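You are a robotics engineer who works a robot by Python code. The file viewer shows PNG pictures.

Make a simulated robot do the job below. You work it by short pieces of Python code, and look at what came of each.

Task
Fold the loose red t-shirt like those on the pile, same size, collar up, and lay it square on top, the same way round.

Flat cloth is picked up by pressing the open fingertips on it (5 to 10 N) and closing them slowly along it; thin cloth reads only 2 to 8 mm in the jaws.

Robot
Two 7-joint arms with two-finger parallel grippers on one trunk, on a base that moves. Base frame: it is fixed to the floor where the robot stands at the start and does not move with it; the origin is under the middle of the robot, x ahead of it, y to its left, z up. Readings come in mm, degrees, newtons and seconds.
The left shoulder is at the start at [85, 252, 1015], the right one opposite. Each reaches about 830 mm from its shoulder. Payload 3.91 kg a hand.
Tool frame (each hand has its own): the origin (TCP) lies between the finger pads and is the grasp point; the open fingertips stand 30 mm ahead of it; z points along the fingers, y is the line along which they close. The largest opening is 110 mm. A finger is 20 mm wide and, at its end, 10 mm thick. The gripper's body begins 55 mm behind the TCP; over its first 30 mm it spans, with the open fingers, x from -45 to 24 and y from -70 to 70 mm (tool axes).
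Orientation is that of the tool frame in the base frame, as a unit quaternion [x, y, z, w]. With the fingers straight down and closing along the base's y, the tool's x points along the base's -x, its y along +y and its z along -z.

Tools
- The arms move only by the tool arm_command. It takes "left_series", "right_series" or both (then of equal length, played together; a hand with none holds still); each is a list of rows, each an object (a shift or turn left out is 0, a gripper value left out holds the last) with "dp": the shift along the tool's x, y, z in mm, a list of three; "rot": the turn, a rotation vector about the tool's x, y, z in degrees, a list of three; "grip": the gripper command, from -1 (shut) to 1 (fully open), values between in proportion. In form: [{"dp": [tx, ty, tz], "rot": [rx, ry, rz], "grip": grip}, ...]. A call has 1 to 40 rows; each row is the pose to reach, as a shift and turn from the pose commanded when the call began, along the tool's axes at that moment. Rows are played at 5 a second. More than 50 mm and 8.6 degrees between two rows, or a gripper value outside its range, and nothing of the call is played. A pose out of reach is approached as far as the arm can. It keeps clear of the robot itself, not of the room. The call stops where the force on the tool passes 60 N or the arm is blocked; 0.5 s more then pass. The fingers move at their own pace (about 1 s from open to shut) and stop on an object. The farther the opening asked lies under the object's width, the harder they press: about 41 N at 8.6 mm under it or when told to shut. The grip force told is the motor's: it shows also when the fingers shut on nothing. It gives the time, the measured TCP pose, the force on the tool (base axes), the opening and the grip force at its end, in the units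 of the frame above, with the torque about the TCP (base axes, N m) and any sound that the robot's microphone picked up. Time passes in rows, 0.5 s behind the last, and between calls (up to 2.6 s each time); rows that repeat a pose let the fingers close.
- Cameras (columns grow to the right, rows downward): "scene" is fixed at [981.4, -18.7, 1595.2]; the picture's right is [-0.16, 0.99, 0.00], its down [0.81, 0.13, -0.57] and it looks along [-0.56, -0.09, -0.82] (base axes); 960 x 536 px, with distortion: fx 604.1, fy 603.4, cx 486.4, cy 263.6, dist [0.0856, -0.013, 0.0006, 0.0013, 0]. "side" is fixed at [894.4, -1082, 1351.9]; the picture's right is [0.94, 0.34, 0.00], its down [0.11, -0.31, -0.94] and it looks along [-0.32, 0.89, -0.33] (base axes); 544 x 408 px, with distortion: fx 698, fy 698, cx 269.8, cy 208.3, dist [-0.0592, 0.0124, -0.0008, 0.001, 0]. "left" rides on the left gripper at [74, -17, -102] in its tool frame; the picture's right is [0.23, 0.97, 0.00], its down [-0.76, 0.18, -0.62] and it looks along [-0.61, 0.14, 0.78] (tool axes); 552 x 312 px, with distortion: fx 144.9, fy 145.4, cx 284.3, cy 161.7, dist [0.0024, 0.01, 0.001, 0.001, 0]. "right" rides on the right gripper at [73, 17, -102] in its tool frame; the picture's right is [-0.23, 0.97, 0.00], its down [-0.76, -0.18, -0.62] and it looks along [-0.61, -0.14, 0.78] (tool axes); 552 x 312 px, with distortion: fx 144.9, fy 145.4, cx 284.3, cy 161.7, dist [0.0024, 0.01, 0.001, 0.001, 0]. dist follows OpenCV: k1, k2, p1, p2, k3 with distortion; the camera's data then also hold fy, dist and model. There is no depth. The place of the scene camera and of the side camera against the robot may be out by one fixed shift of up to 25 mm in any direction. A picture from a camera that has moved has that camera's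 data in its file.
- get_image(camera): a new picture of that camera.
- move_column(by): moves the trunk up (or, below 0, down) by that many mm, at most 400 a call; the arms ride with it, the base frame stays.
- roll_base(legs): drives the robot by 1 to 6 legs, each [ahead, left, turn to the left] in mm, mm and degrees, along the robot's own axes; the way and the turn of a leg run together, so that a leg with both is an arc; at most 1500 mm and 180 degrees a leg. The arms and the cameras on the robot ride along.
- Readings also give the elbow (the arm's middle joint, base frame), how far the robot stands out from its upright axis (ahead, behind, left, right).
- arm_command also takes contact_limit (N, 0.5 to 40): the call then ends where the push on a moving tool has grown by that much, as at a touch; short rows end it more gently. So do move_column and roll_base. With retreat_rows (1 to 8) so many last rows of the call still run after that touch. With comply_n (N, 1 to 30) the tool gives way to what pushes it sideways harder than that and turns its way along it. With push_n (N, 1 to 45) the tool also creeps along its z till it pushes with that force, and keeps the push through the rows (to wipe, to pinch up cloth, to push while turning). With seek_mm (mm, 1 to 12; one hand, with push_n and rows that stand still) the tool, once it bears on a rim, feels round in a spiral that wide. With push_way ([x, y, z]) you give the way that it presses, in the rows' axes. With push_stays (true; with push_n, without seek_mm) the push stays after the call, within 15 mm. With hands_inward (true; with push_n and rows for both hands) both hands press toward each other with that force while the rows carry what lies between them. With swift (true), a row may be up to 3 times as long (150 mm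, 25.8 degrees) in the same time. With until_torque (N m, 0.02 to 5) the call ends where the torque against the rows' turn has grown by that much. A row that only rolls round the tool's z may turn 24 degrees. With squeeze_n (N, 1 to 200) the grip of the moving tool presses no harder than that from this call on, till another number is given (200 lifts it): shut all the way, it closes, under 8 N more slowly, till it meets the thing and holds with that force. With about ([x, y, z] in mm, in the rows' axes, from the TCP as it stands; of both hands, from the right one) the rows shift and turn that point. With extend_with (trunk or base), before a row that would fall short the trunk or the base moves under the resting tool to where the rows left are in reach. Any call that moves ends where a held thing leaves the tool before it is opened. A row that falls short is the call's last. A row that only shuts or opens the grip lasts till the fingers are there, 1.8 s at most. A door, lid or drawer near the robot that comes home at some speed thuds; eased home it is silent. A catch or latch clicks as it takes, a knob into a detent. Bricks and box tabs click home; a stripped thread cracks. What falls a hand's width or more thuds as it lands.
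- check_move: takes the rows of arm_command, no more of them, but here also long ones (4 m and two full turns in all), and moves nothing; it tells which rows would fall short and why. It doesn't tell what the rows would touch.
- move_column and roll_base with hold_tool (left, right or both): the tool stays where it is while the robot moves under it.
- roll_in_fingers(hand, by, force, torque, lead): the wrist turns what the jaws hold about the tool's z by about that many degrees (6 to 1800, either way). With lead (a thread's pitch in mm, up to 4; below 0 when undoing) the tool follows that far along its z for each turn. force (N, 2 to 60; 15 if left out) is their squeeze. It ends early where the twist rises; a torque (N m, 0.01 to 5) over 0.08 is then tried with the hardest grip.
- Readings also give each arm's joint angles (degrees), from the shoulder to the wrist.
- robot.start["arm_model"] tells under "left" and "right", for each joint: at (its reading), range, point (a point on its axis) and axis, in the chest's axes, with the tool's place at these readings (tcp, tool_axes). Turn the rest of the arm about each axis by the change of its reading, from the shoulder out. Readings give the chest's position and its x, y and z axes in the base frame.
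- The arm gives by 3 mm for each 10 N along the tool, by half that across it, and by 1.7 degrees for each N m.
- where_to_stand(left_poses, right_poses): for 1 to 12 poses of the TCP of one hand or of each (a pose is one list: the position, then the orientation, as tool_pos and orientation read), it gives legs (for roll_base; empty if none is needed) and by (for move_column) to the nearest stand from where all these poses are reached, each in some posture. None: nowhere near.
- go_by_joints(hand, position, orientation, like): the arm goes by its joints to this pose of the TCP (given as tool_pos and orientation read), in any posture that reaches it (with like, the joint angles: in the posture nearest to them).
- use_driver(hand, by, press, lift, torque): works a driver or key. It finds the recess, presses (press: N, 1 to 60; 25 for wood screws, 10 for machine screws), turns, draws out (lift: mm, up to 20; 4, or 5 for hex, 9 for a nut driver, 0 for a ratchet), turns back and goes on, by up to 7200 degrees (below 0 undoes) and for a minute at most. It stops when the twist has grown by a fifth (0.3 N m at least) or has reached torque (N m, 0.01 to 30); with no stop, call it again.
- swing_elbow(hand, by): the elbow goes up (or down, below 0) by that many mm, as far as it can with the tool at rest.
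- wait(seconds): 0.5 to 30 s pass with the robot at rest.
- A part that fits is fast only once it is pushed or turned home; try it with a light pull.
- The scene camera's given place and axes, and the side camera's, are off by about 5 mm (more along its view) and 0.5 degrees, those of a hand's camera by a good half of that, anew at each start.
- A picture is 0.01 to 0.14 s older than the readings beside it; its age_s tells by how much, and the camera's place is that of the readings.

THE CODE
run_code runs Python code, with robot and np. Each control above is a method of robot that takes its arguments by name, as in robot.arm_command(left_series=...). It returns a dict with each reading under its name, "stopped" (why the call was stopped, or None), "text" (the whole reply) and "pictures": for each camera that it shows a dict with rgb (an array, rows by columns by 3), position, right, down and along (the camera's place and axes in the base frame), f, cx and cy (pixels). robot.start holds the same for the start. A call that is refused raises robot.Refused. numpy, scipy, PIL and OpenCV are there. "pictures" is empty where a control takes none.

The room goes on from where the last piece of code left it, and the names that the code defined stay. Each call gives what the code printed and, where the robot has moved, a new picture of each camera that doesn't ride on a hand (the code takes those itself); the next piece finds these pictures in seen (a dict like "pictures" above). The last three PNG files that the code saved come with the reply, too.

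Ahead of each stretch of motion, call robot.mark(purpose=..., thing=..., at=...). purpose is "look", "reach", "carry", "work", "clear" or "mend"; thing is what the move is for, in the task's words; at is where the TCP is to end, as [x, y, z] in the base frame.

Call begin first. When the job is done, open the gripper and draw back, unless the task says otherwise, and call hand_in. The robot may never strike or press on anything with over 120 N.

Request:
begin()

```text
The code runs in /workdir/runs/start0.
clock: 0.0
left_tool_pos: [360.4, 42.7, 1158.5]
left_orientation: [0.002, 1.0, 0.002, 0.001]
left_wrist_force: [0.0, 0.0, 0.0]
left_moment: [0.0, 0.0, 0.0]
left_finger_gap: 110.0
left_grasp_force: 0.1
left_joint angles: [162.4, 17.1, -73.3, 94.0, 130.5, -111.1, 89.9]
left_elbow: [339.0, 322.0, 1221.1]
right_tool_pos: [335.9, -270.8, 1104.1]
right_orientation: [0.001, 1.0, -0.004, -0.003]
right_wrist_force: [0.0, 0.0, 0.0]
right_moment: [0.0, 0.0, 0.0]
right_finger_gap: 110.0
right_grasp_force: 0.2
right_joint angles: [32.5, 132.8, 39.9, 119.0, 143.8, -93.6, 47.7]
right_elbow: [118.1, -483.1, 1253.8]
trunk travel left (down, up): [-275.0, 240.0]
robot x, y, heading: [0.0, -1.9, 0.3]
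stands out: [430.0, 320.0, 390.0, 560.0]
chest position: [68.5, -0.0, 1026.4]
chest axes: [[0.8198, 0.0, -0.5726], [0.0, 1.0, 0.0], [0.5726, 0.0, 0.8198]]
at 0 s; pictures: scene, side
```

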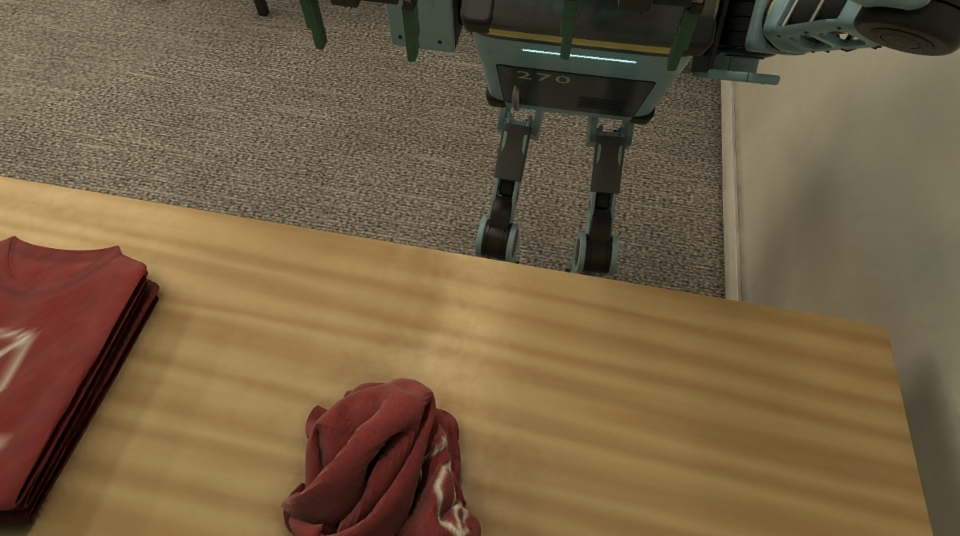

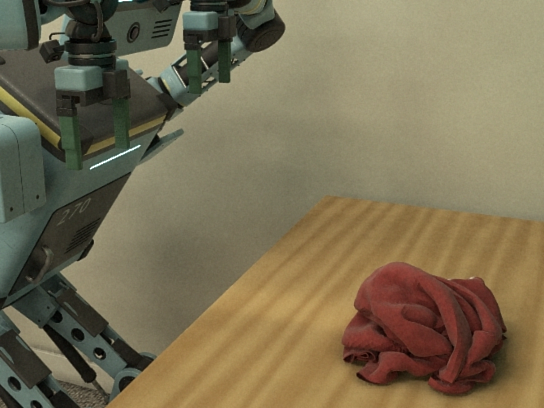

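```python
import numpy as np, cv2, json
from PIL import Image
print(robot.start.keys())
print({k:v for k,v in robot.start.items() if k not in ('pictures','text')})
P={}
for c in ['scene','side','left','right']:
    r=robot.get_image(camera=c)
    P[c]=r['pictures'][c]
    print(c,{k:v for k,v in P[c].items() if k!='rgb'})
def save(p,name,s=1):
    im=Image.fromarray(p['rgb'] if isinstance(p,dict) else p)
    if s!=1: im=im.resize((int(im.width*s),int(im.height*s)),Image.LANCZOS)
    im.save(name)
save(P['scene'],'s.png',2);save(P['left'],'l.png',2);save(P['right'],'r.png',2)
```

```text
dict_keys(['stopped', 'text', 'clock', 'left_tool_pos', 'left_orientation', 'left_wrist_force', 'left_moment', 'left_finger_gap', 'left_grasp_force', 'left_joint angles', 'left_elbow', 'right_tool_pos', 'right_orientation', 'right_wrist_force', 'right_moment', 'right_finger_gap', 'right_grasp_force', 'right_joint angles', 'right_elbow', 'trunk travel left (down, up)', 'robot x, y, heading', 'stands out', 'chest position', 'chest axes', 'pictures', 'arm_model'])
{'stopped': None, 'clock': 0.0, 'left_tool_pos': [360.4, 42.7, 1158.5], 'left_orientation': [0.002, 1.0, 0.002, 0.001], 'left_wrist_force': [0.0, 0.0, 0.0], 'left_moment': [0.0, 0.0, 0.0], 'left_finger_gap': 110.0, 'left_grasp_force': 0.1, 'left_joint angles': [162.4, 17.1, -73.3, 94.0, 130.5, -111.1, 89.9], 'left_elbow': [339.0, 322.0, 1221.1], 'right_tool_pos': [335.9, -270.8, 1104.1], 'right_orientation': [0.001, 1.0, -0.004, -0.003], 'right_wrist_force': [0.0, 0.0, 0.0], 'right_moment': [0.0, 0.0, 0.0], 'right_finger_gap': 110.0, 'right_grasp_force': 0.2, 'right_joint angles': [32.5, 132.8, 39.9, 119.0, 143.8, -93.6, 47.7], 'right_elbow': [118.1, -483.1, 1253.8], 'trunk travel left (down, up)': [-275.0, 240.0], 'robot x, y, heading':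 [0.0, -1.9, 0.3], 'stands out': [430.0, 320.0, 390.0, 560.0], 'chest position': [68.5, -0.0, 1026.4], 'chest axes': [[0.8198, 0.0, -0.5726], [0.0, 1.0, 0.0], [0.5726, 0.0, 0.8198]], 'arm_model': {'left': {'at': [162.44, 17.06, -73.28, 93.99, 130.53, -111.14, 89.93], 'range': [[-66.0, 170.0], [-23.0, 147.0], [-147.0, 147.0], [2.0, 144.0], [-164.0, 164.0], [-115.0, 115.0], [-172.0, 172.0]], 'point': [[20.0, 182.0, 0.0], [20.0, 252.0, 0.0], [48.8, 281.3, 91.0], [110.3, 322.2, 314.0], [98.0, 237.3, 370.5], [54.3, 42.2, 431.2], [85.9, 42.4, 386.2]], 'axis': [[0.0, -1.0, 0.0], [-0.9534, 0.0, 0.3017], [-0.2884, -0.2934, -0.9114], [0.9386, -0.275, -0.2085], [0.2091, 0.9338, -0.2904], [-0.8186, 0.0047, -0.5744], [-0.5744, -0.0031, 0.8186]], 'slides': [False, False, False, False, False, False, False], 'tcp': [163.4, 42.8, 275.7], 'tool_axes': [[-0.8186, 0.006, -0.5744], [0.0031, 1.0, 0.0059], [0.5744, 0.0031, -0.8186]]}, 'right': {'at': [32.51, 132.78, 39.88, 119.05, 143.85, -93.58, 47.69], 'range': [[-66.0, 170.0], [-23.0, 147.0], [-147.0, 147.0], [2.0, 144.0], [-164.0, 164.0], [-115.0, 115.0], [-172.0, 172.0]], 'point': [[20.0, -182.0, 0.0], [20.0, -252.0, 0.0], [-16.4, -325.3, 57.2], [-89.6, -483.2, 214.9], [-42.2, -423.6, 283.9], [66.9, -269.7, 373.6], [98.0, -270.0, 328.3]], 'axis': [[0.0, -1.0, 0.0], [-0.8433, 0.0, -0.5374], [-0.365, -0.7339, 0.5728], [-0.8434, 0.5213, 0.1304], [0.5219, 0.7371, 0.4293], [0.6057, -0.6746, 0.4219], [0.5668, -0.0062, -0.8238]], 'slides': [False, False, False, False, False, False, False], 'tcp': [174.6, -270.8, 217.1], 'tool_axes': [[-0.8238, 0.002, -0.5669], [0.0052, 1.0, -0.004], [0.5668, -0.0062, -0.8238]]}}}
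scene {'position': array([ 981.4,  -18.7, 1595.2]), 'right': array([-0.1638,  0.9865,  0.    ]), 'down': array([ 0.8107,  0.1346, -0.5698]), 'along': array([-0.5621, -0.0933, -0.8218]), 'f': 604.1, 'cx': 486.4, 'cy': 263.6, 'fy': 603.4, 'dist': array([ 0.0856, -0.013 ,  0.0006,  0.0013,  0.    ]), 'model': 'radial', 'age_s': 0.034}
side {'position': array([  894.4, -1082. ,  1351.9]), 'right': array([0.9389, 0.3442, 0.    ]), 'down': array([ 0.1135, -0.3096, -0.9441]), 'along': array([-0.3249,  0.8864, -0.3298]), 'f': 698.0, 'cx': 269.8, 'cy': 208.3, 'fy': 698.0, 'dist': array([-0.0592,  0.0124, -0.0008,  0.001 ,  0.    ]), 'model': 'radial', 'age_s': 0.023}
left {'position': array([ 285.1,   25.2, 1260.8]), 'right': array([-0.2223,  0.975 ,  0.0021]), 'down': array([0.7623, 0.1724, 0.6238]), 'along': array([ 0.6079,  0.1403, -0.7816]), 'f': 144.9, 'cx': 284.3, 'cy': 161.7, 'fy': 145.4, 'dist': array([0.0024, 0.01  , 0.001 , 0.001 , 0.    ]), 'model': 'radial', 'age_s': 0.027}
right {'position': array([ 264.3, -252. , 1206.5]), 'right': array([ 0.2282,  0.9736, -0.009 ]), 'down': array([ 0.7668, -0.174 ,  0.6178]), 'along': array([ 0.5999, -0.1479, -0.7863]), 'f': 144.9, 'cx': 284.3, 'cy': 161.7, 'fy': 145.4, 'dist': array([0.0024, 0.01  , 0.001 , 0.001 , 0.    ]), 'model': 'radial', 'age_s': 0.044}
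at 0 s; pictures: s.png, l.png, r.png
```

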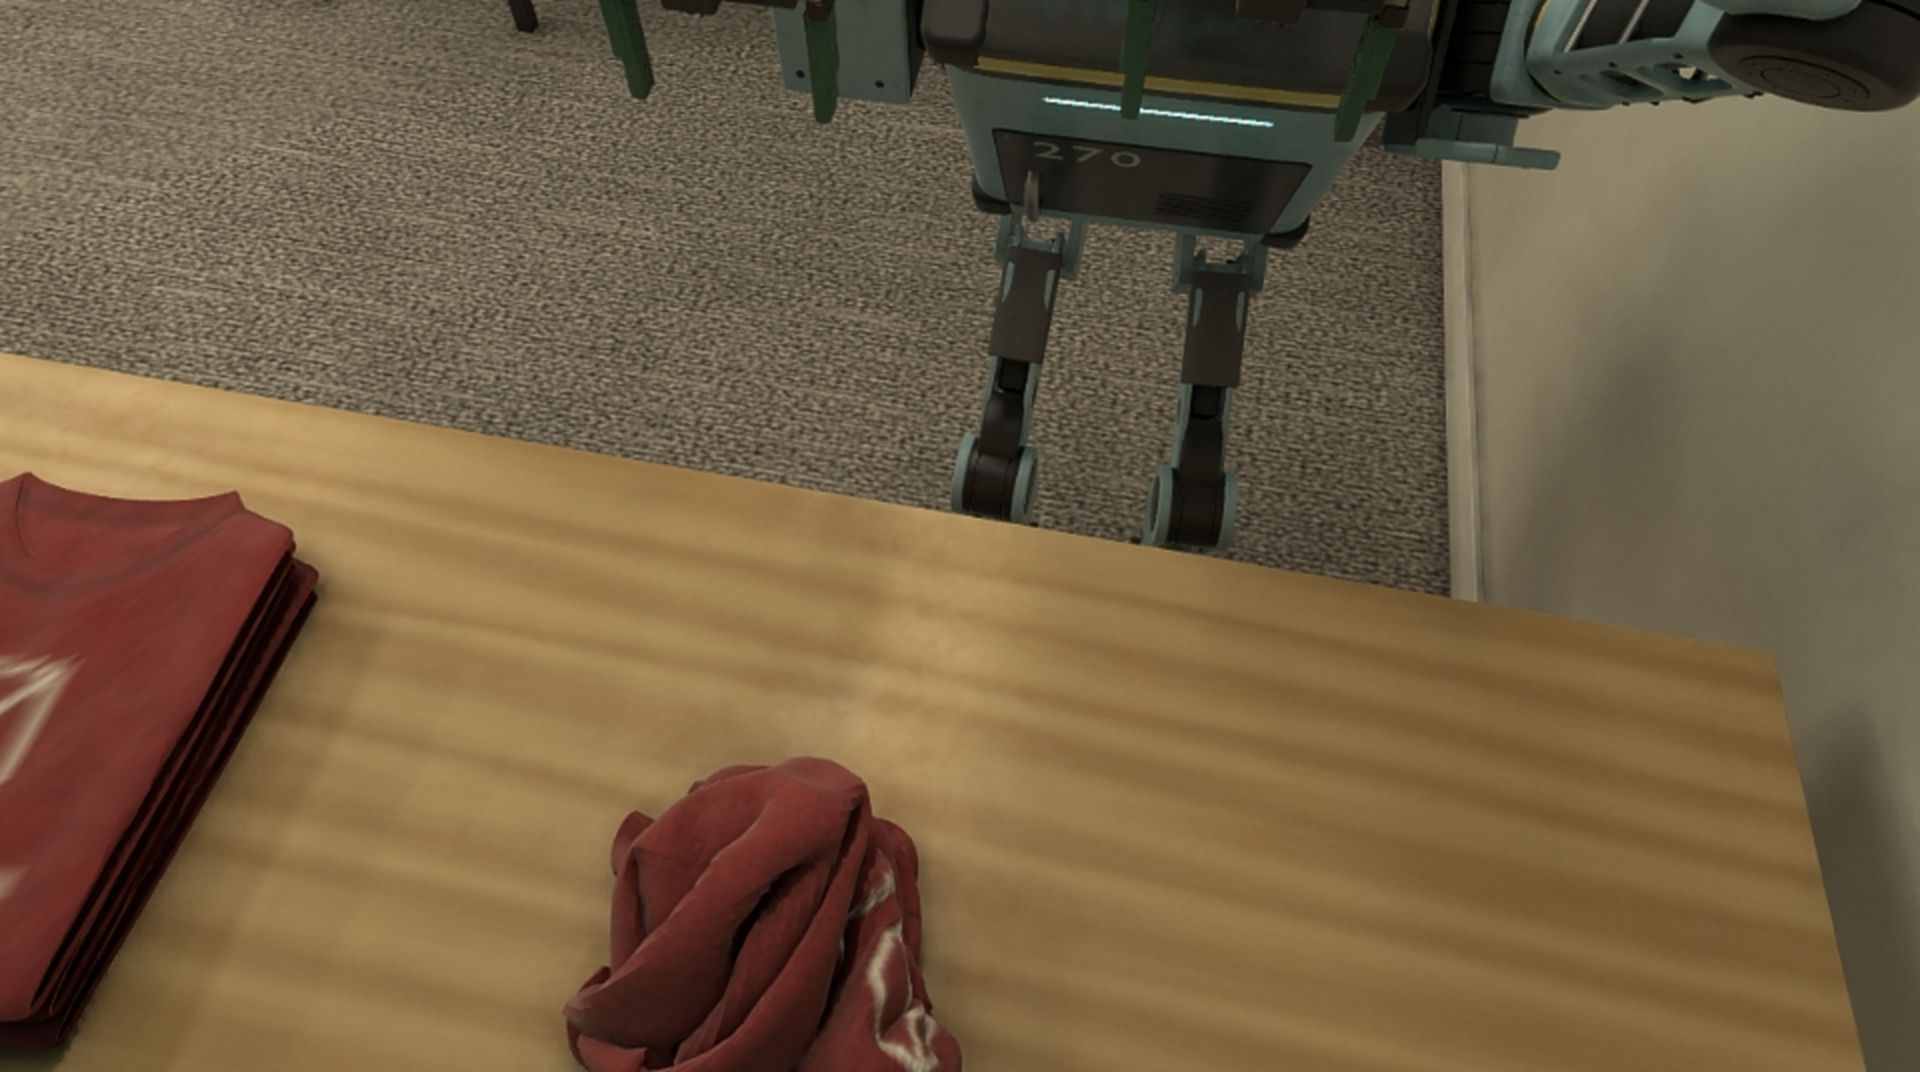

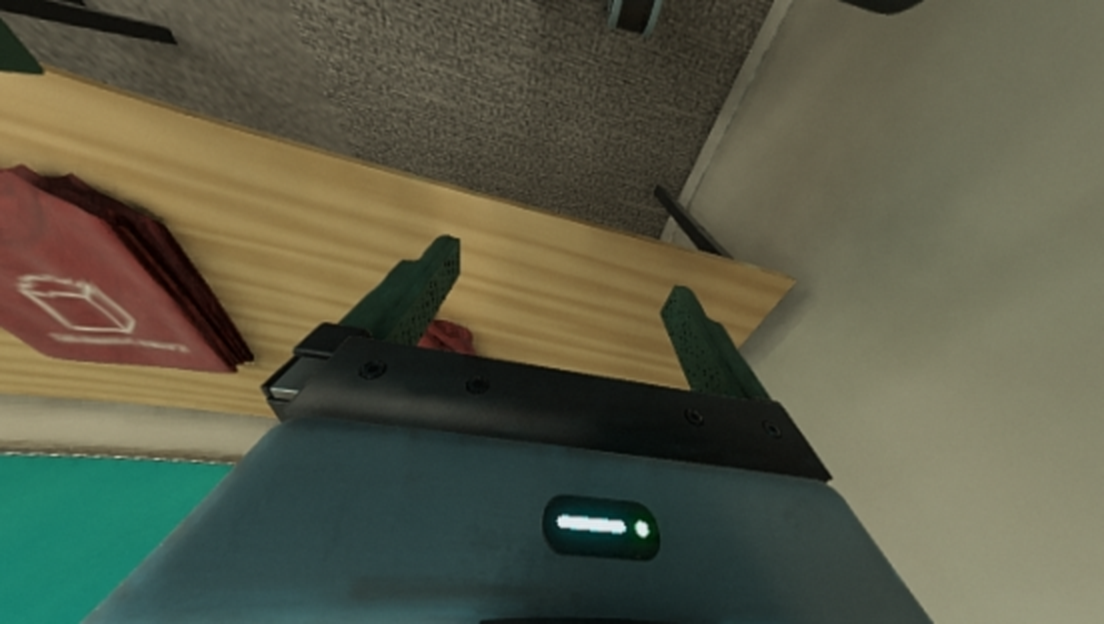

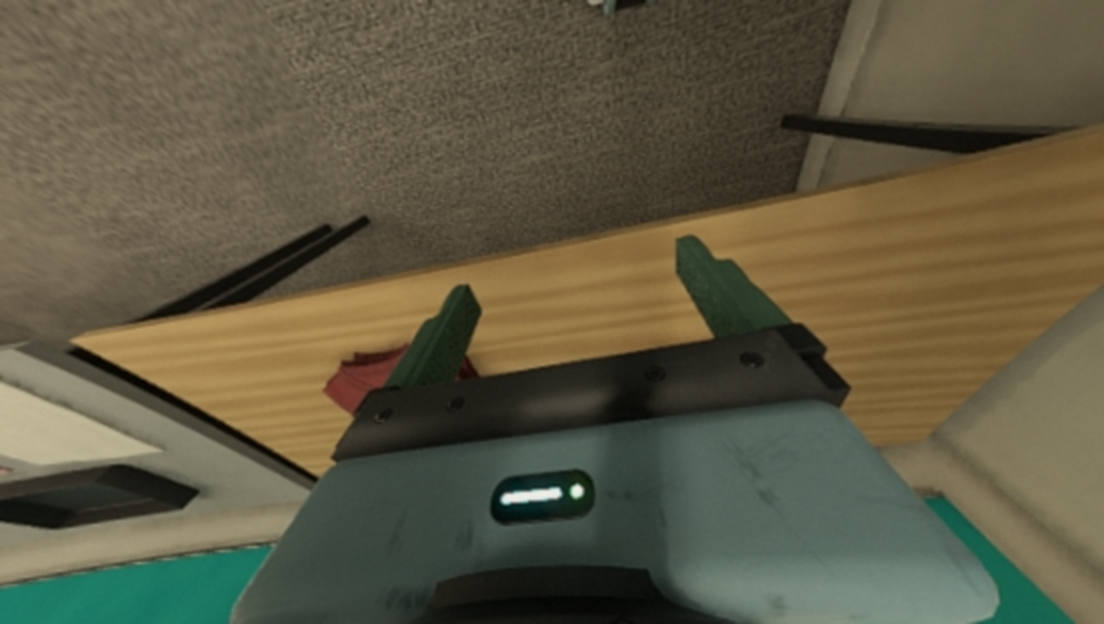

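```python
from scipy.spatial.transform import Rotation as Rot
def K(p): return np.array([[p['f'],0,p['cx']],[0,p['fy'],p['cy']],[0,0,1.]])
def Rc(p): return np.array([p['right'],p['down'],p['along']],float)
def ray(p,uv):
    n=cv2.undistortPointsIter(np.array(uv,float).reshape(1,1,2),K(p),np.array(p['dist'],float),None,None,(3,100,1e-9)).ravel()
    d=Rc(p).T@np.array([n[0],n[1],1]); return np.array(p['position'],float),d/np.linalg.norm(d)
def onz(p,uv,z):
    o,d=ray(p,uv); return o+d*(z-o[2])/d[2]
def onplane(p,uv,ax,val):
    o,d=ray(p,uv); return o+d*(val-o[ax])/d[ax]
def proj(p,X):
    X=np.atleast_2d(np.array(X,float)); c=(X-p['position'])@Rc(p).T
    x=c[:,0]/c[:,2];y=c[:,1]/c[:,2];k1,k2,p1,p2,k3=p['dist'];r2=x*x+y*y
    f=1+k1*r2+k2*r2**2+k3*r2**3
    xd=x*f+2*p1*x*y+p2*(r2+2*x*x);yd=y*f+p1*(r2+2*y*y)+2*p2*x*y
    uv=np.c_[xd*p['f']+p['cx'],yd*p['fy']+p['cy']]
    uv[(c[:,2]<=0)|(r2>6)]=-1e4
    return uv
def tri(*a):
    A=np.zeros((3,3));b=np.zeros(3);rs=[ray(p,uv) for p,uv in a]
    for o,d in rs:
        M=np.eye(3)-np.outer(d,d);A+=M;b+=M@o
    X=np.linalg.solve(A,b)
    return X.round(1),[round(float(np.linalg.norm(np.cross(X-o,d))),1) for o,d in rs]
print(tri((P['scene'],(887,326)),(P['side'],(329,196))))
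print(tri((P['scene'],(887,326)),(P['side'],(329,196)),(P['left'],(397.5,141))))
print(tri((P['scene'],(887,326)),(P['left'],(397.5,141))))
# finger tips check
for h in ['left','right']:
    t=np.array(robot.start[h+'_tool_pos'])
    for s in (-60,60):
        print(h,s,proj(P['scene'],t+[0,s,-30]),proj(P['side'],t+[0,s,-30]),proj(P[h],t+[0,s,-30]))
def crop(p,box,name,s=4):
    im=Image.fromarray(p['rgb']).crop(box);im=im.resize((int(im.width*s),int(im.height*s)),Image.BICUBIC);im.save(name)
crop(P['side'],(320,230,544,408),'a.png',5)
crop(P['scene'],(260,350,520,536),'b.png',5)
crop(P['left'],(0,60,160,220),'c.png',6)
```

```text
(array([476.4, 460.2, 829.9]), [4.6, 4.6])
(array([463.2, 475.7, 815.8]), [5.4, 13.5, 9.8])
(array([455.5, 476.8, 808.6]), [1.7, 1.7])
left -60 [[572.41932828  66.08987924]] [[190.92209872 103.39377822]] [[225.20652375 128.79157598]]
left 60 [[675.0336574   75.65779747]] [[219.55445365  92.01774462]] [[337.38155929 151.01909142]]
right -60 [[335.70836125  63.6495884 ]] [[ 73.2906458  183.34084141]] [[230.30248259 149.64860331]]
right 60 [[423.40048315  73.91392674]] [[120.41407033 161.12270765]] [[343.66667925 126.54995377]]
at 0 s; pictures: a.png, b.png, c.png
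```

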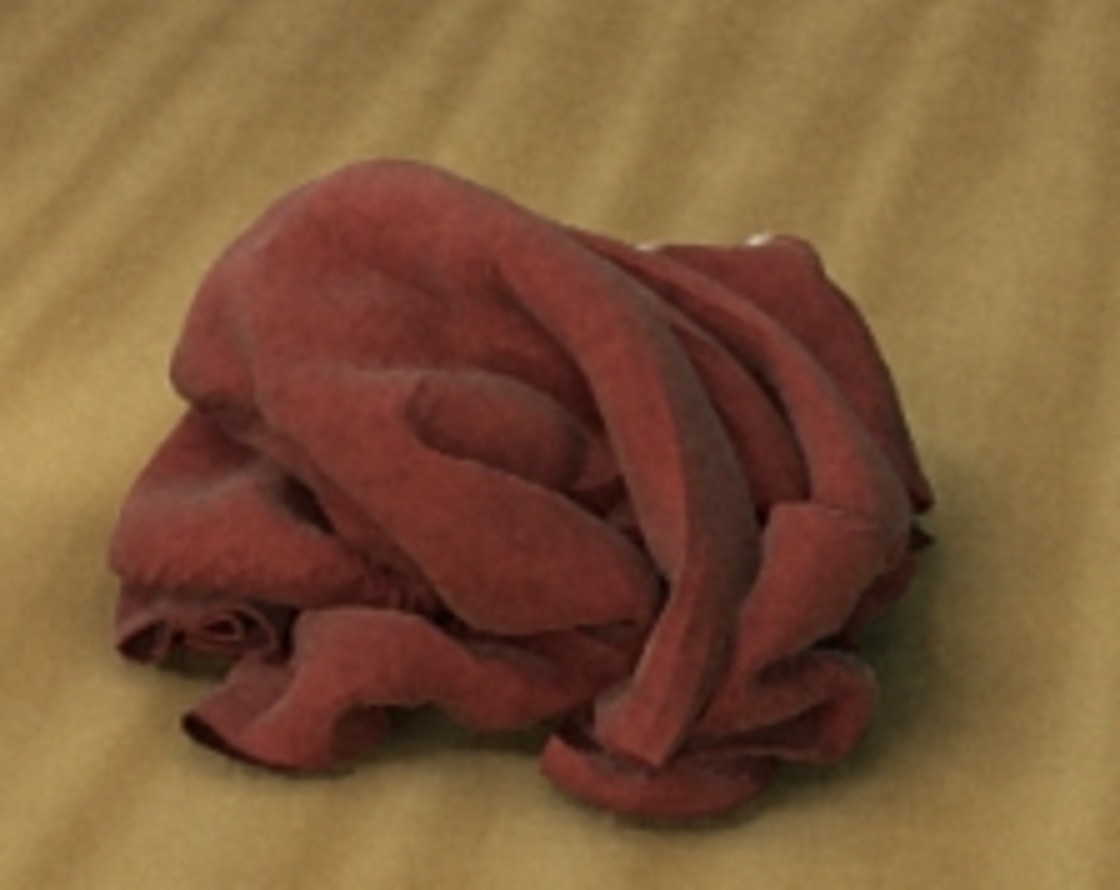

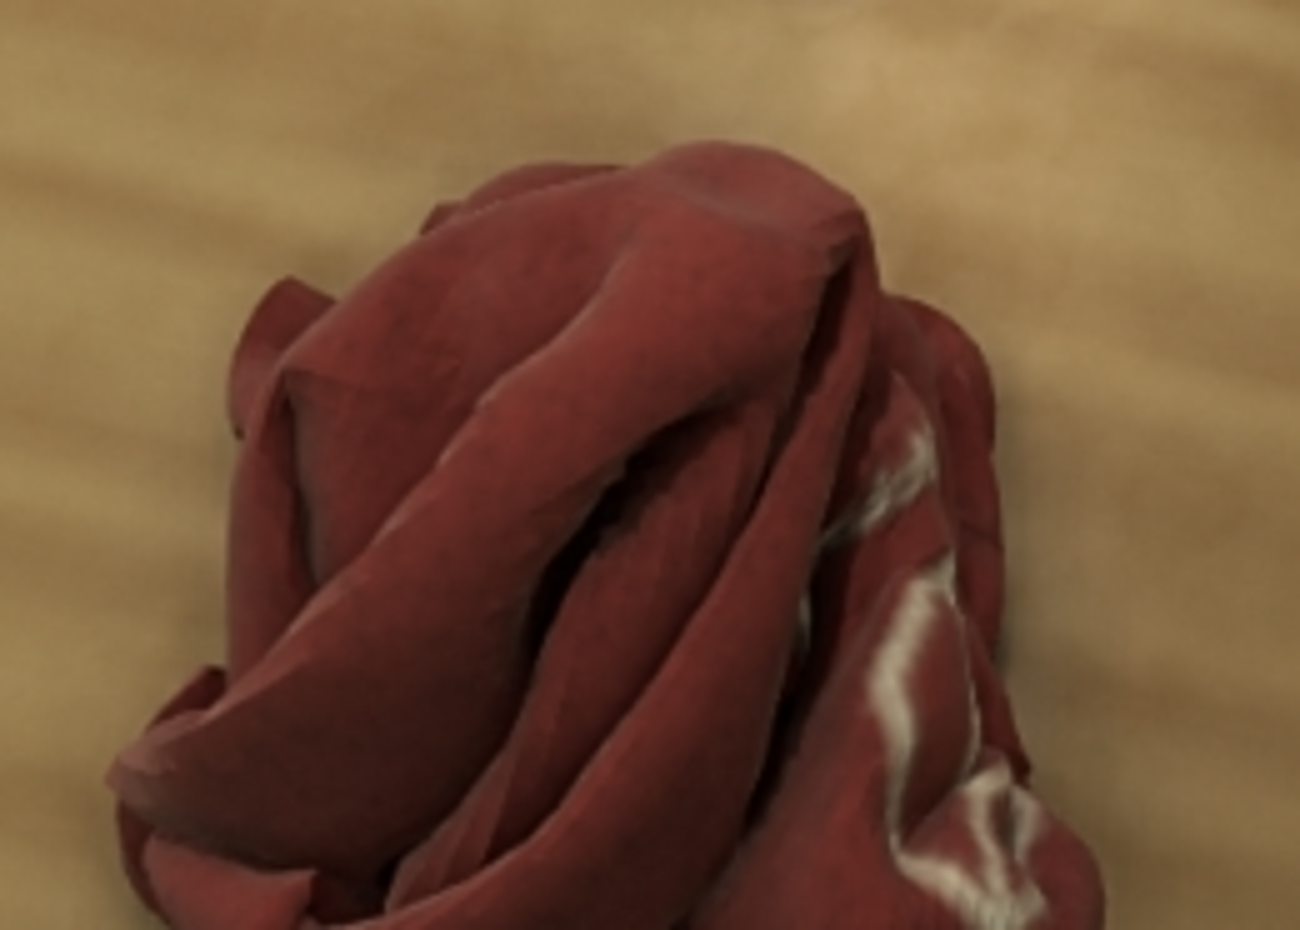

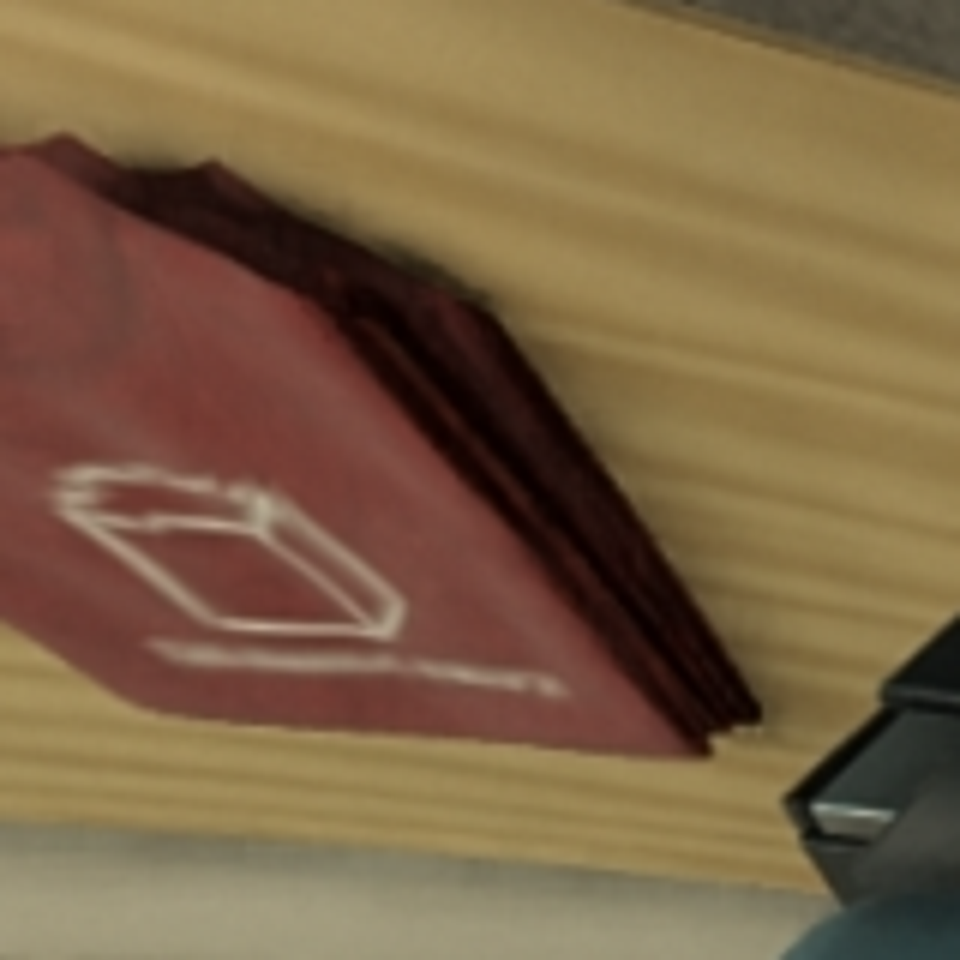

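```python
def gcrop(p,box,name,s=4,step=20,gain=1.0,pts=None):
    rgb=p['rgb'] if isinstance(p,dict) else p
    im=Image.fromarray(np.clip(rgb.astype(float)*gain,0,255).astype(np.uint8)).crop(box);im=np.array(im.resize((int(im.width*s),int(im.height*s)),Image.BICUBIC))
    if step:
      for x in range(-(-box[0]//step)*step,box[2],step):
        X=int((x+.5-box[0])*s);cv2.line(im,(X,0),(X,8),(255,255,0),1);cv2.putText(im,str(x),(X-12,22),0,0.4,(255,255,0),1)
      for y in range(-(-box[1]//step)*step,box[3],step):
        Y=int((y+.5-box[1])*s);cv2.line(im,(0,Y),(8,Y),(255,255,0),1);cv2.putText(im,str(y),(10,Y+4),0,0.4,(255,255,0),1)
    if pts is not None:
        for u,v in np.atleast_2d(pts): cv2.drawMarker(im,(int((u+.5-box[0])*s),int((v+.5-box[1])*s)),(0,255,255),0,10,1)
    Image.fromarray(im).save(name)
gcrop(P['scene'],(290,0,720,100),'a.png',4,gain=1.6)
gcrop(P['side'],(40,40,260,190),'b.png',6,gain=1.6)
```

```text
at 0 s; pictures: a.png, b.png
```

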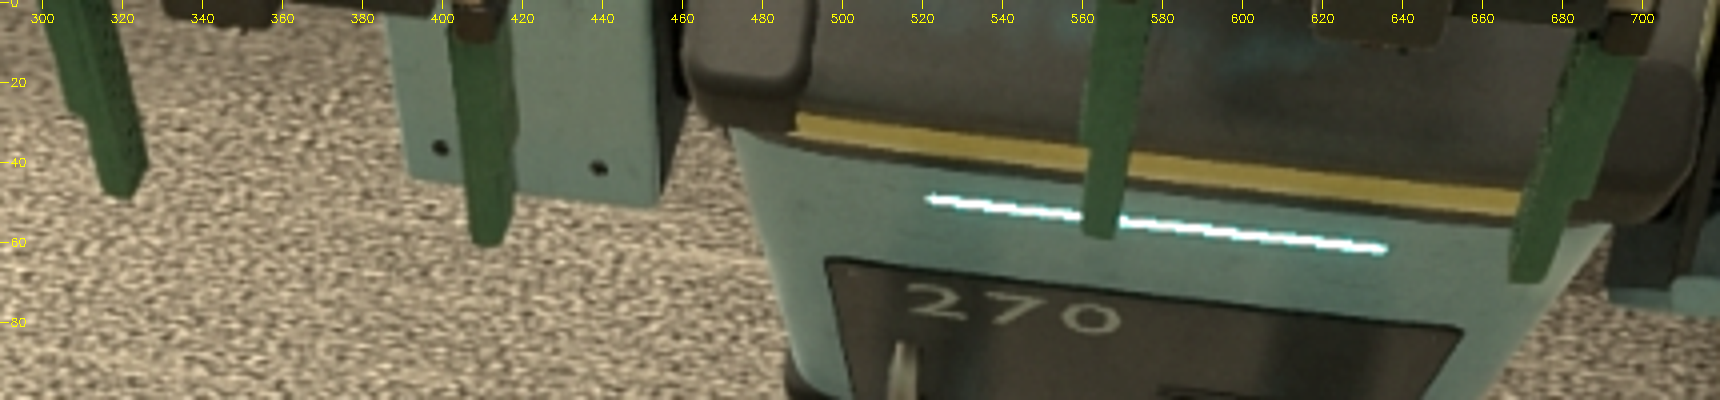

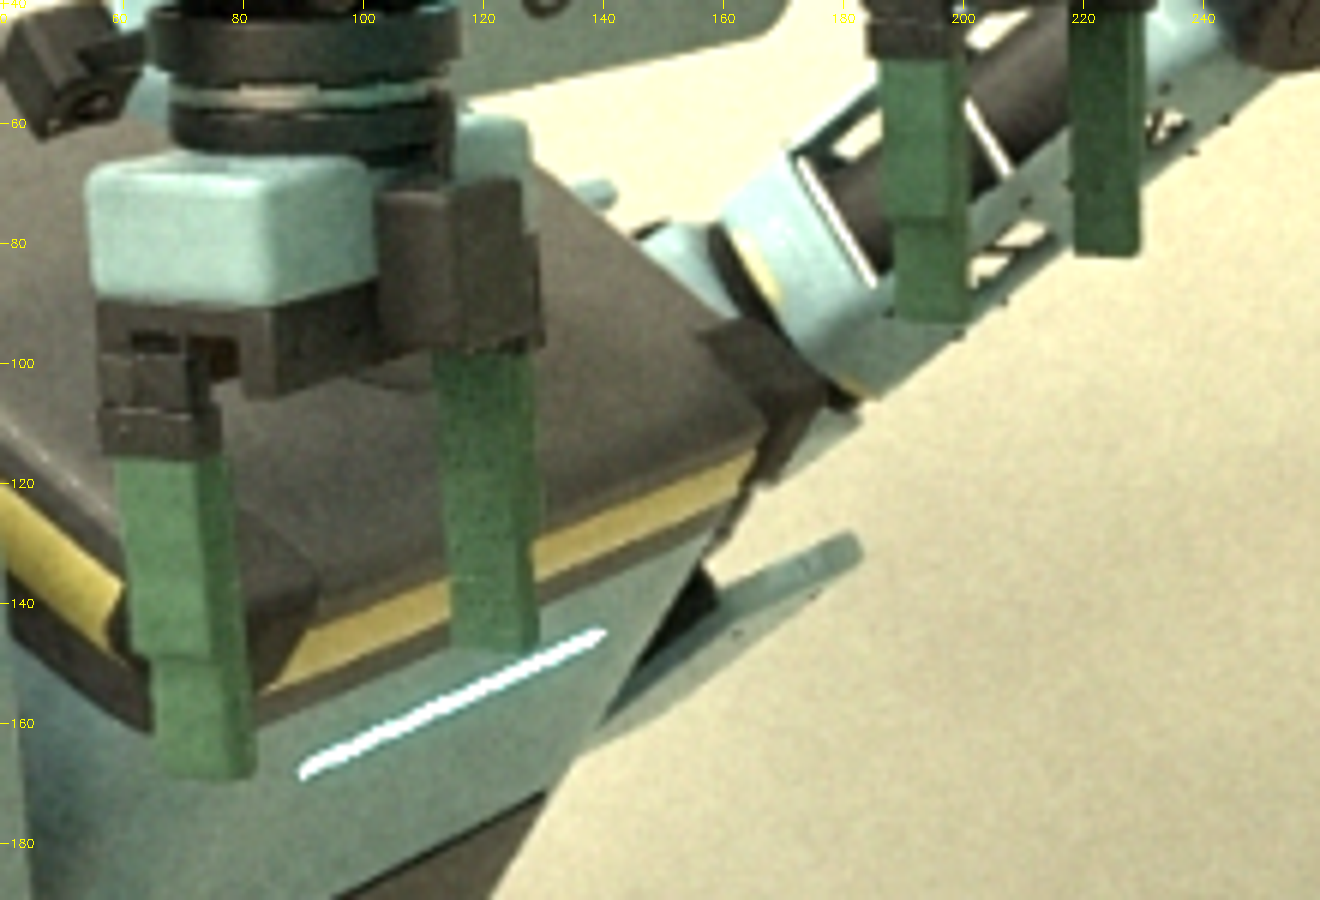

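```python
from scipy.optimize import least_squares
P0=dict(P)
def tips(r,h):
    t=np.array(r[h+'_tool_pos']);R=Rot.from_quat(r[h+'_orientation']);g=r[h+'_finger_gap']/2+5
    return [t+R.apply([0,-g,30]),t+R.apply([0,g,30])]
T=tips(robot.start,'right')+tips(robot.start,'left')
OBS=[('scene',T[0],(321,44.5)),('scene',T[1],(412.5,56.5)),('scene',T[2],(565,54.5)),('scene',T[3],(671,65.5)),
('side',T[0],(73.5,168)),('side',T[1],(122,147)),('side',T[2],(194.5,92)),('side',T[3],(224,81))]
def adj(p,c,x):
    q=dict(p);o=3 if c=='scene' else 9
    q['position']=np.array(P0[c]['position'])+x[:3]+x[o:o+3]
    R=Rot.from_rotvec(np.radians(x[o+3:o+6]))
    for k in ('right','down','along'): q[k]=R.apply(P0[c][k])
    return q
PAIRS=[((887,326),(329,196))]
def res(x):
    r=[]
    for c,X,uv in OBS: r+=list((proj(adj(P0[c],c,x),X)[0]-uv)/2.0)
    for a,b in PAIRS:
        o1,d1=ray(adj(P0['scene'],'scene',x),a);o2,d2=ray(adj(P0['side'],'side',x),b);n=np.cross(d1,d2);r.append((o1-o2)@n/np.linalg.norm(n)/3)
    r+=list(x[:3]/15)+list(x[3:6]/4)+list(x[6:9]/.35)+list(x[9:12]/4)+list(x[12:15]/.35)
    return np.array(r)
s=least_squares(res,np.zeros(15));CAL=s.x;print(CAL.round(2),res(CAL)[:17].round(1))
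def fix(p,c): return adj(p,c,CAL) if c in('scene','side') else p
for c in ('scene','side'):P[c]=fix(P[c],c)
print(tri((P['scene'],(887,326)),(P['side'],(329,196))))
print(tri((P['scene'],(887,326)),(P['side'],(329,196)),(P['left'],(397.5,141))))
def top(p,z,xr=(350,1200),yr=(-1000,550),s=1.0,grid=100,name=None,gain=1.2):
    # picture: up = +x, right = -y (as the robot sees it)
    xs=np.arange(xr[1],xr[0],-1/s);ys=np.arange(yr[1],yr[0],-1/s)
    YY,XX=np.meshgrid(ys,xs);uv=proj(p,np.c_[XX.ravel(),YY.ravel(),np.full(XX.size,z)]).astype(np.float32)
    im=cv2.remap(p['rgb'],uv[:,0].reshape(XX.shape),uv[:,1].reshape(XX.shape),cv2.INTER_CUBIC)
    im=np.clip(im*float(gain),0,255).astype(np.uint8)
    if grid:
        ov=im.copy()
        for x in range(-(-xr[0]//grid)*grid,xr[1]+1,grid):
            Y=int((xr[1]-x)*s);cv2.line(ov,(0,Y),(im.shape[1],Y),(255,255,255),1);cv2.putText(im,str(x),(2,Y-2),0,.45,(0,255,255),1);cv2.putText(ov,str(x),(2,Y-2),0,.45,(0,255,255),1)
        for y in range(-(-yr[0]//grid)*grid,yr[1]+1,grid):
            X=int((yr[1]-y)*s);cv2.line(ov,(X,0),(X,im.shape[0]),(255,255,255),1);cv2.putText(im,str(y),(X+2,12),0,.45,(0,255,255),1);cv2.putText(ov,str(y),(X+2,12),0,.45,(0,255,255),1)
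        im=cv2.addWeighted(im,.75,ov,.25,0)
    if name: Image.fromarray(im).save(name)
    return im
top(P['scene'],810,name='a.png',xr=(300,1400),yr=(-1300,600),s=.8);top(P['left'],810,name='b.png',xr=(300,1400),yr=(-1300,600),s=.8);top(P['right'],810,name='c.png',xr=(300,1400),yr=(-1300,600),s=.8);
```

```text
[ -5.2    9.16 -20.98  -0.41  -0.36   0.89   0.52  -0.18   0.16   0.04
   1.01  -2.38   0.09  -0.06   0.36] [ 0.5  1.3 -0.1  1.4 -0.  -1.5 -0.4 -1.8  0.4  0.4  0.4  0.7  0.1 -0.2
  0.  -0.1 -1. ]
(array([461.1, 482.1, 802.2]), [1.5, 1.5])
(array([459.3, 485.2, 800.7]), [1.9, 2.3, 1.7])
at 0 s; pictures: a.png, b.png, c.png
```

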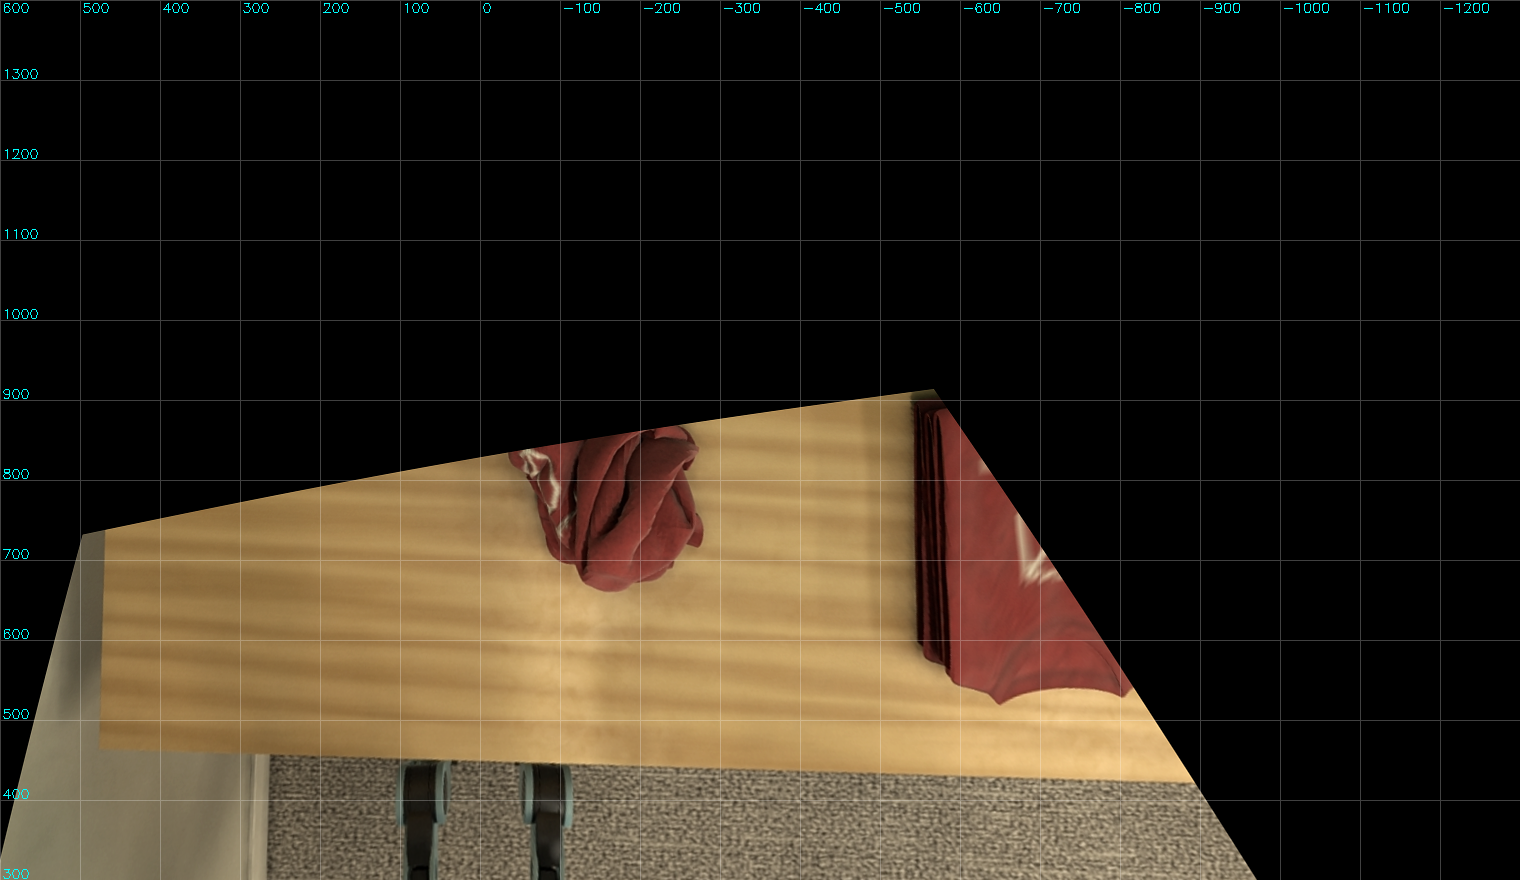

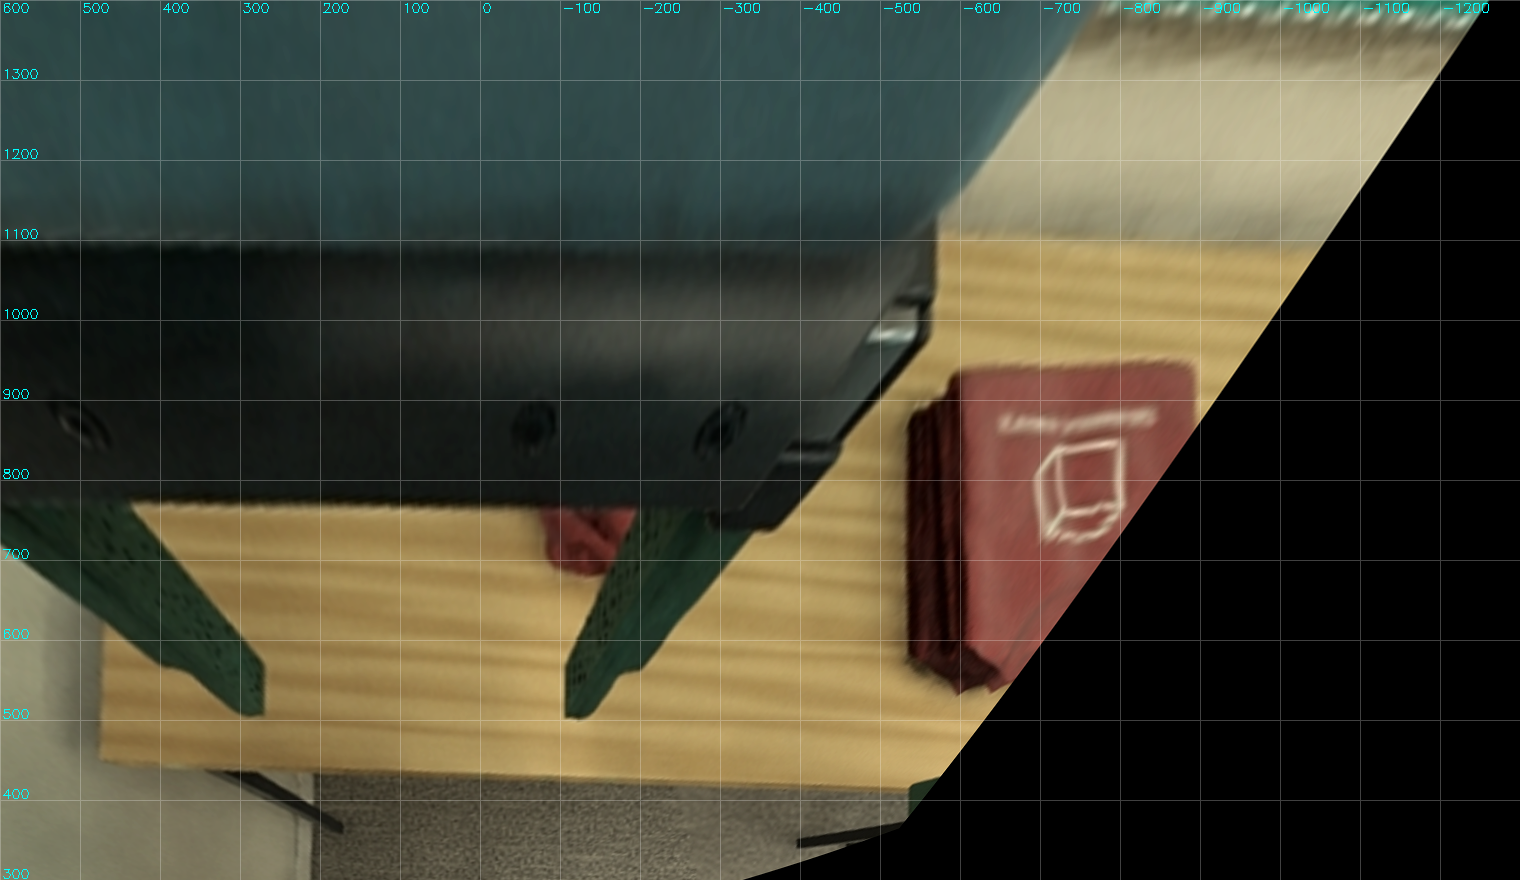

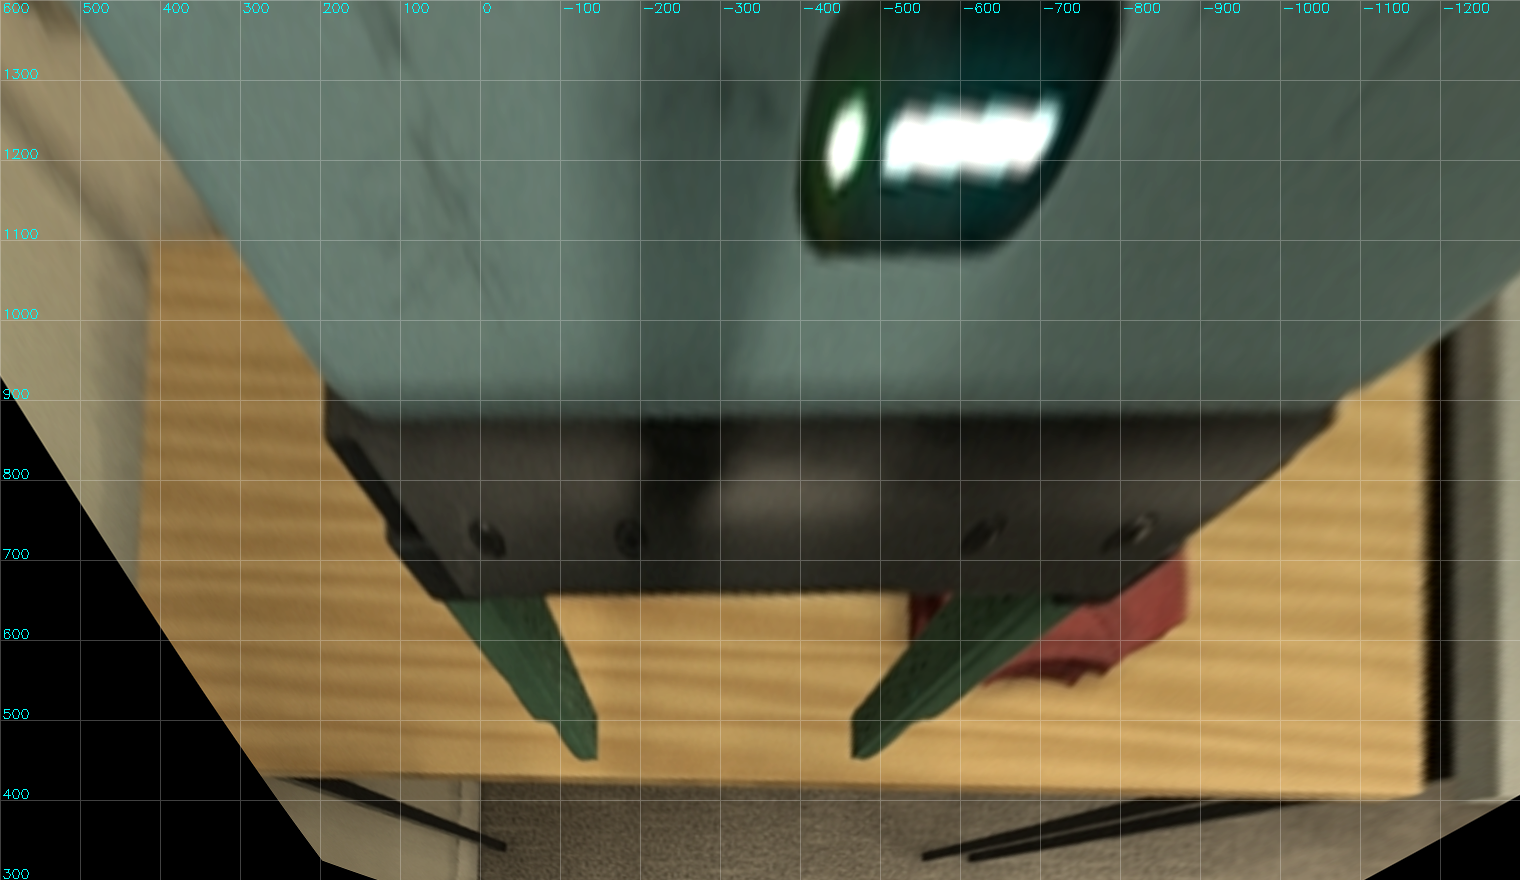

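```python
S=P['scene'];L=P['left'];Rr=P['right']
print('wall foot',onz(S,(724,290),0),onz(S,(722,100),0))
print('edge',onz(S,(0,177),800),onz(S,(480,256),800),onz(S,(887,326),800))
print('pile far-left top',tri((S,(15,507)),(L,(118,185.5))))
print('pile near-left top',tri((S,(146,266)),(L,(53,110))))
print('collar pt',tri((S,(119,246)),(L,(11,82))))
print('knee',tri((S,(597,255)),(P['side'],(140,385))))
print('heap top',tri((S,(405,388)),(P['side'],(397,264))))
for z in (840,850,860):
    print(z,[onz(S,uv,z).round() for uv in [(15,507),(146,266),(119,246),(14,237)]],[onz(L,uv,z).round() for uv in [(118,185.5),(53,110),(23,177)]])
def Q(yaw=0,tilt=0,roll=0):
    # fingers down, closing along y; tilt>0 leans the tips to +x ; roll>0 leans the tips to +y; then yaw about the vertical
    R0=Rot.from_quat([0,1,0,0])
    return Rot.from_euler('z',yaw,degrees=True)*Rot.from_euler('x',roll,degrees=True)*Rot.from_euler('y',-tilt,degrees=True)*R0
def pose(p,R): return [float(v) for v in p]+[float(v) for v in R.as_quat()]
for x in (750,850,950,1050):
  for t in (0,30):
    r=robot.where_to_stand(left_poses=[pose([x,200,830],Q(0,t))],right_poses=[pose([x,-400,830],Q(0,t))])
    print(x,t,r['text'])
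top(S,850,name='a.png',xr=(450,1000),yr=(-950,-450),s=2);top(L,850,name='b.png',xr=(450,1000),yr=(-950,-450),s=2);
```

```text
wall foot [-1.21202921e+02  5.50928281e+02 -2.27373675e-13] [-995.78248809  582.05873443    0.        ]
edge [ 417.36526695 -902.40393681  800.        ] [ 437.46582909 -104.39163127  800.        ] [457.86251842 483.92789965 800.        ]
pile far-left top (array([ 888.2, -547.9,  839.5]), [0.6, 0.6])
pile near-left top (array([ 571. , -558.5,  846.4]), [3.3, 3.3])
collar pt (array([ 529.9, -632.3,  819.4]), [4.7, 4.7])
knee (array([122.3, 119. , 414. ]), [2.5, 2.5])
heap top (array([ 729.9, -140.9,  924.8]), [9.1, 9.1])
840 [array([ 889., -547.,  840.]), array([ 565., -567.,  840.]), array([ 539., -621.,  840.]), array([ 549., -770.,  840.])] [array([ 888., -548.,  840.]), array([ 575., -562.,  840.]), array([ 894., -827.,  840.])]
850 [array([ 890., -540.,  850.]), array([ 571., -560.,  850.]), array([ 545., -612.,  850.]), array([ 554., -760.,  850.])] [array([ 873., -535.,  850.]), array([ 568., -548.,  850.]), array([ 880., -807.,  850.])]
860 [array([ 891., -532.,  860.]), array([ 576., -552.,  860.]), array([ 550., -604.,  860.]), array([ 560., -749.,  860.])] [array([ 859., -521.,  860.]), array([ 561., -534.,  860.]), array([ 865., -787.,  860.])]
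750 0 legs: [[150.0, -75.0, 0.0]]
by: -100.0
750 30 legs: [[75.0, 0.0, 0.0]]
by: 0.0
850 0 legs: [[300.0, 0.0, 0.0]]
by: 0.0
850 30 legs: [[150.0, -75.0, 0.0]]
by: -100.0
950 0 legs: [[375.0, -75.0, 0.0]]
by: 100.0
950 30 legs: [[300.0, 0.0, 0.0]]
by: 0.0
1050 0 legs: None
by: None
1050 30 legs: [[375.0, -75.0, 0.0]]
by: 100.0
at 0 s; pictures: scene, side, a.png, b.png
```

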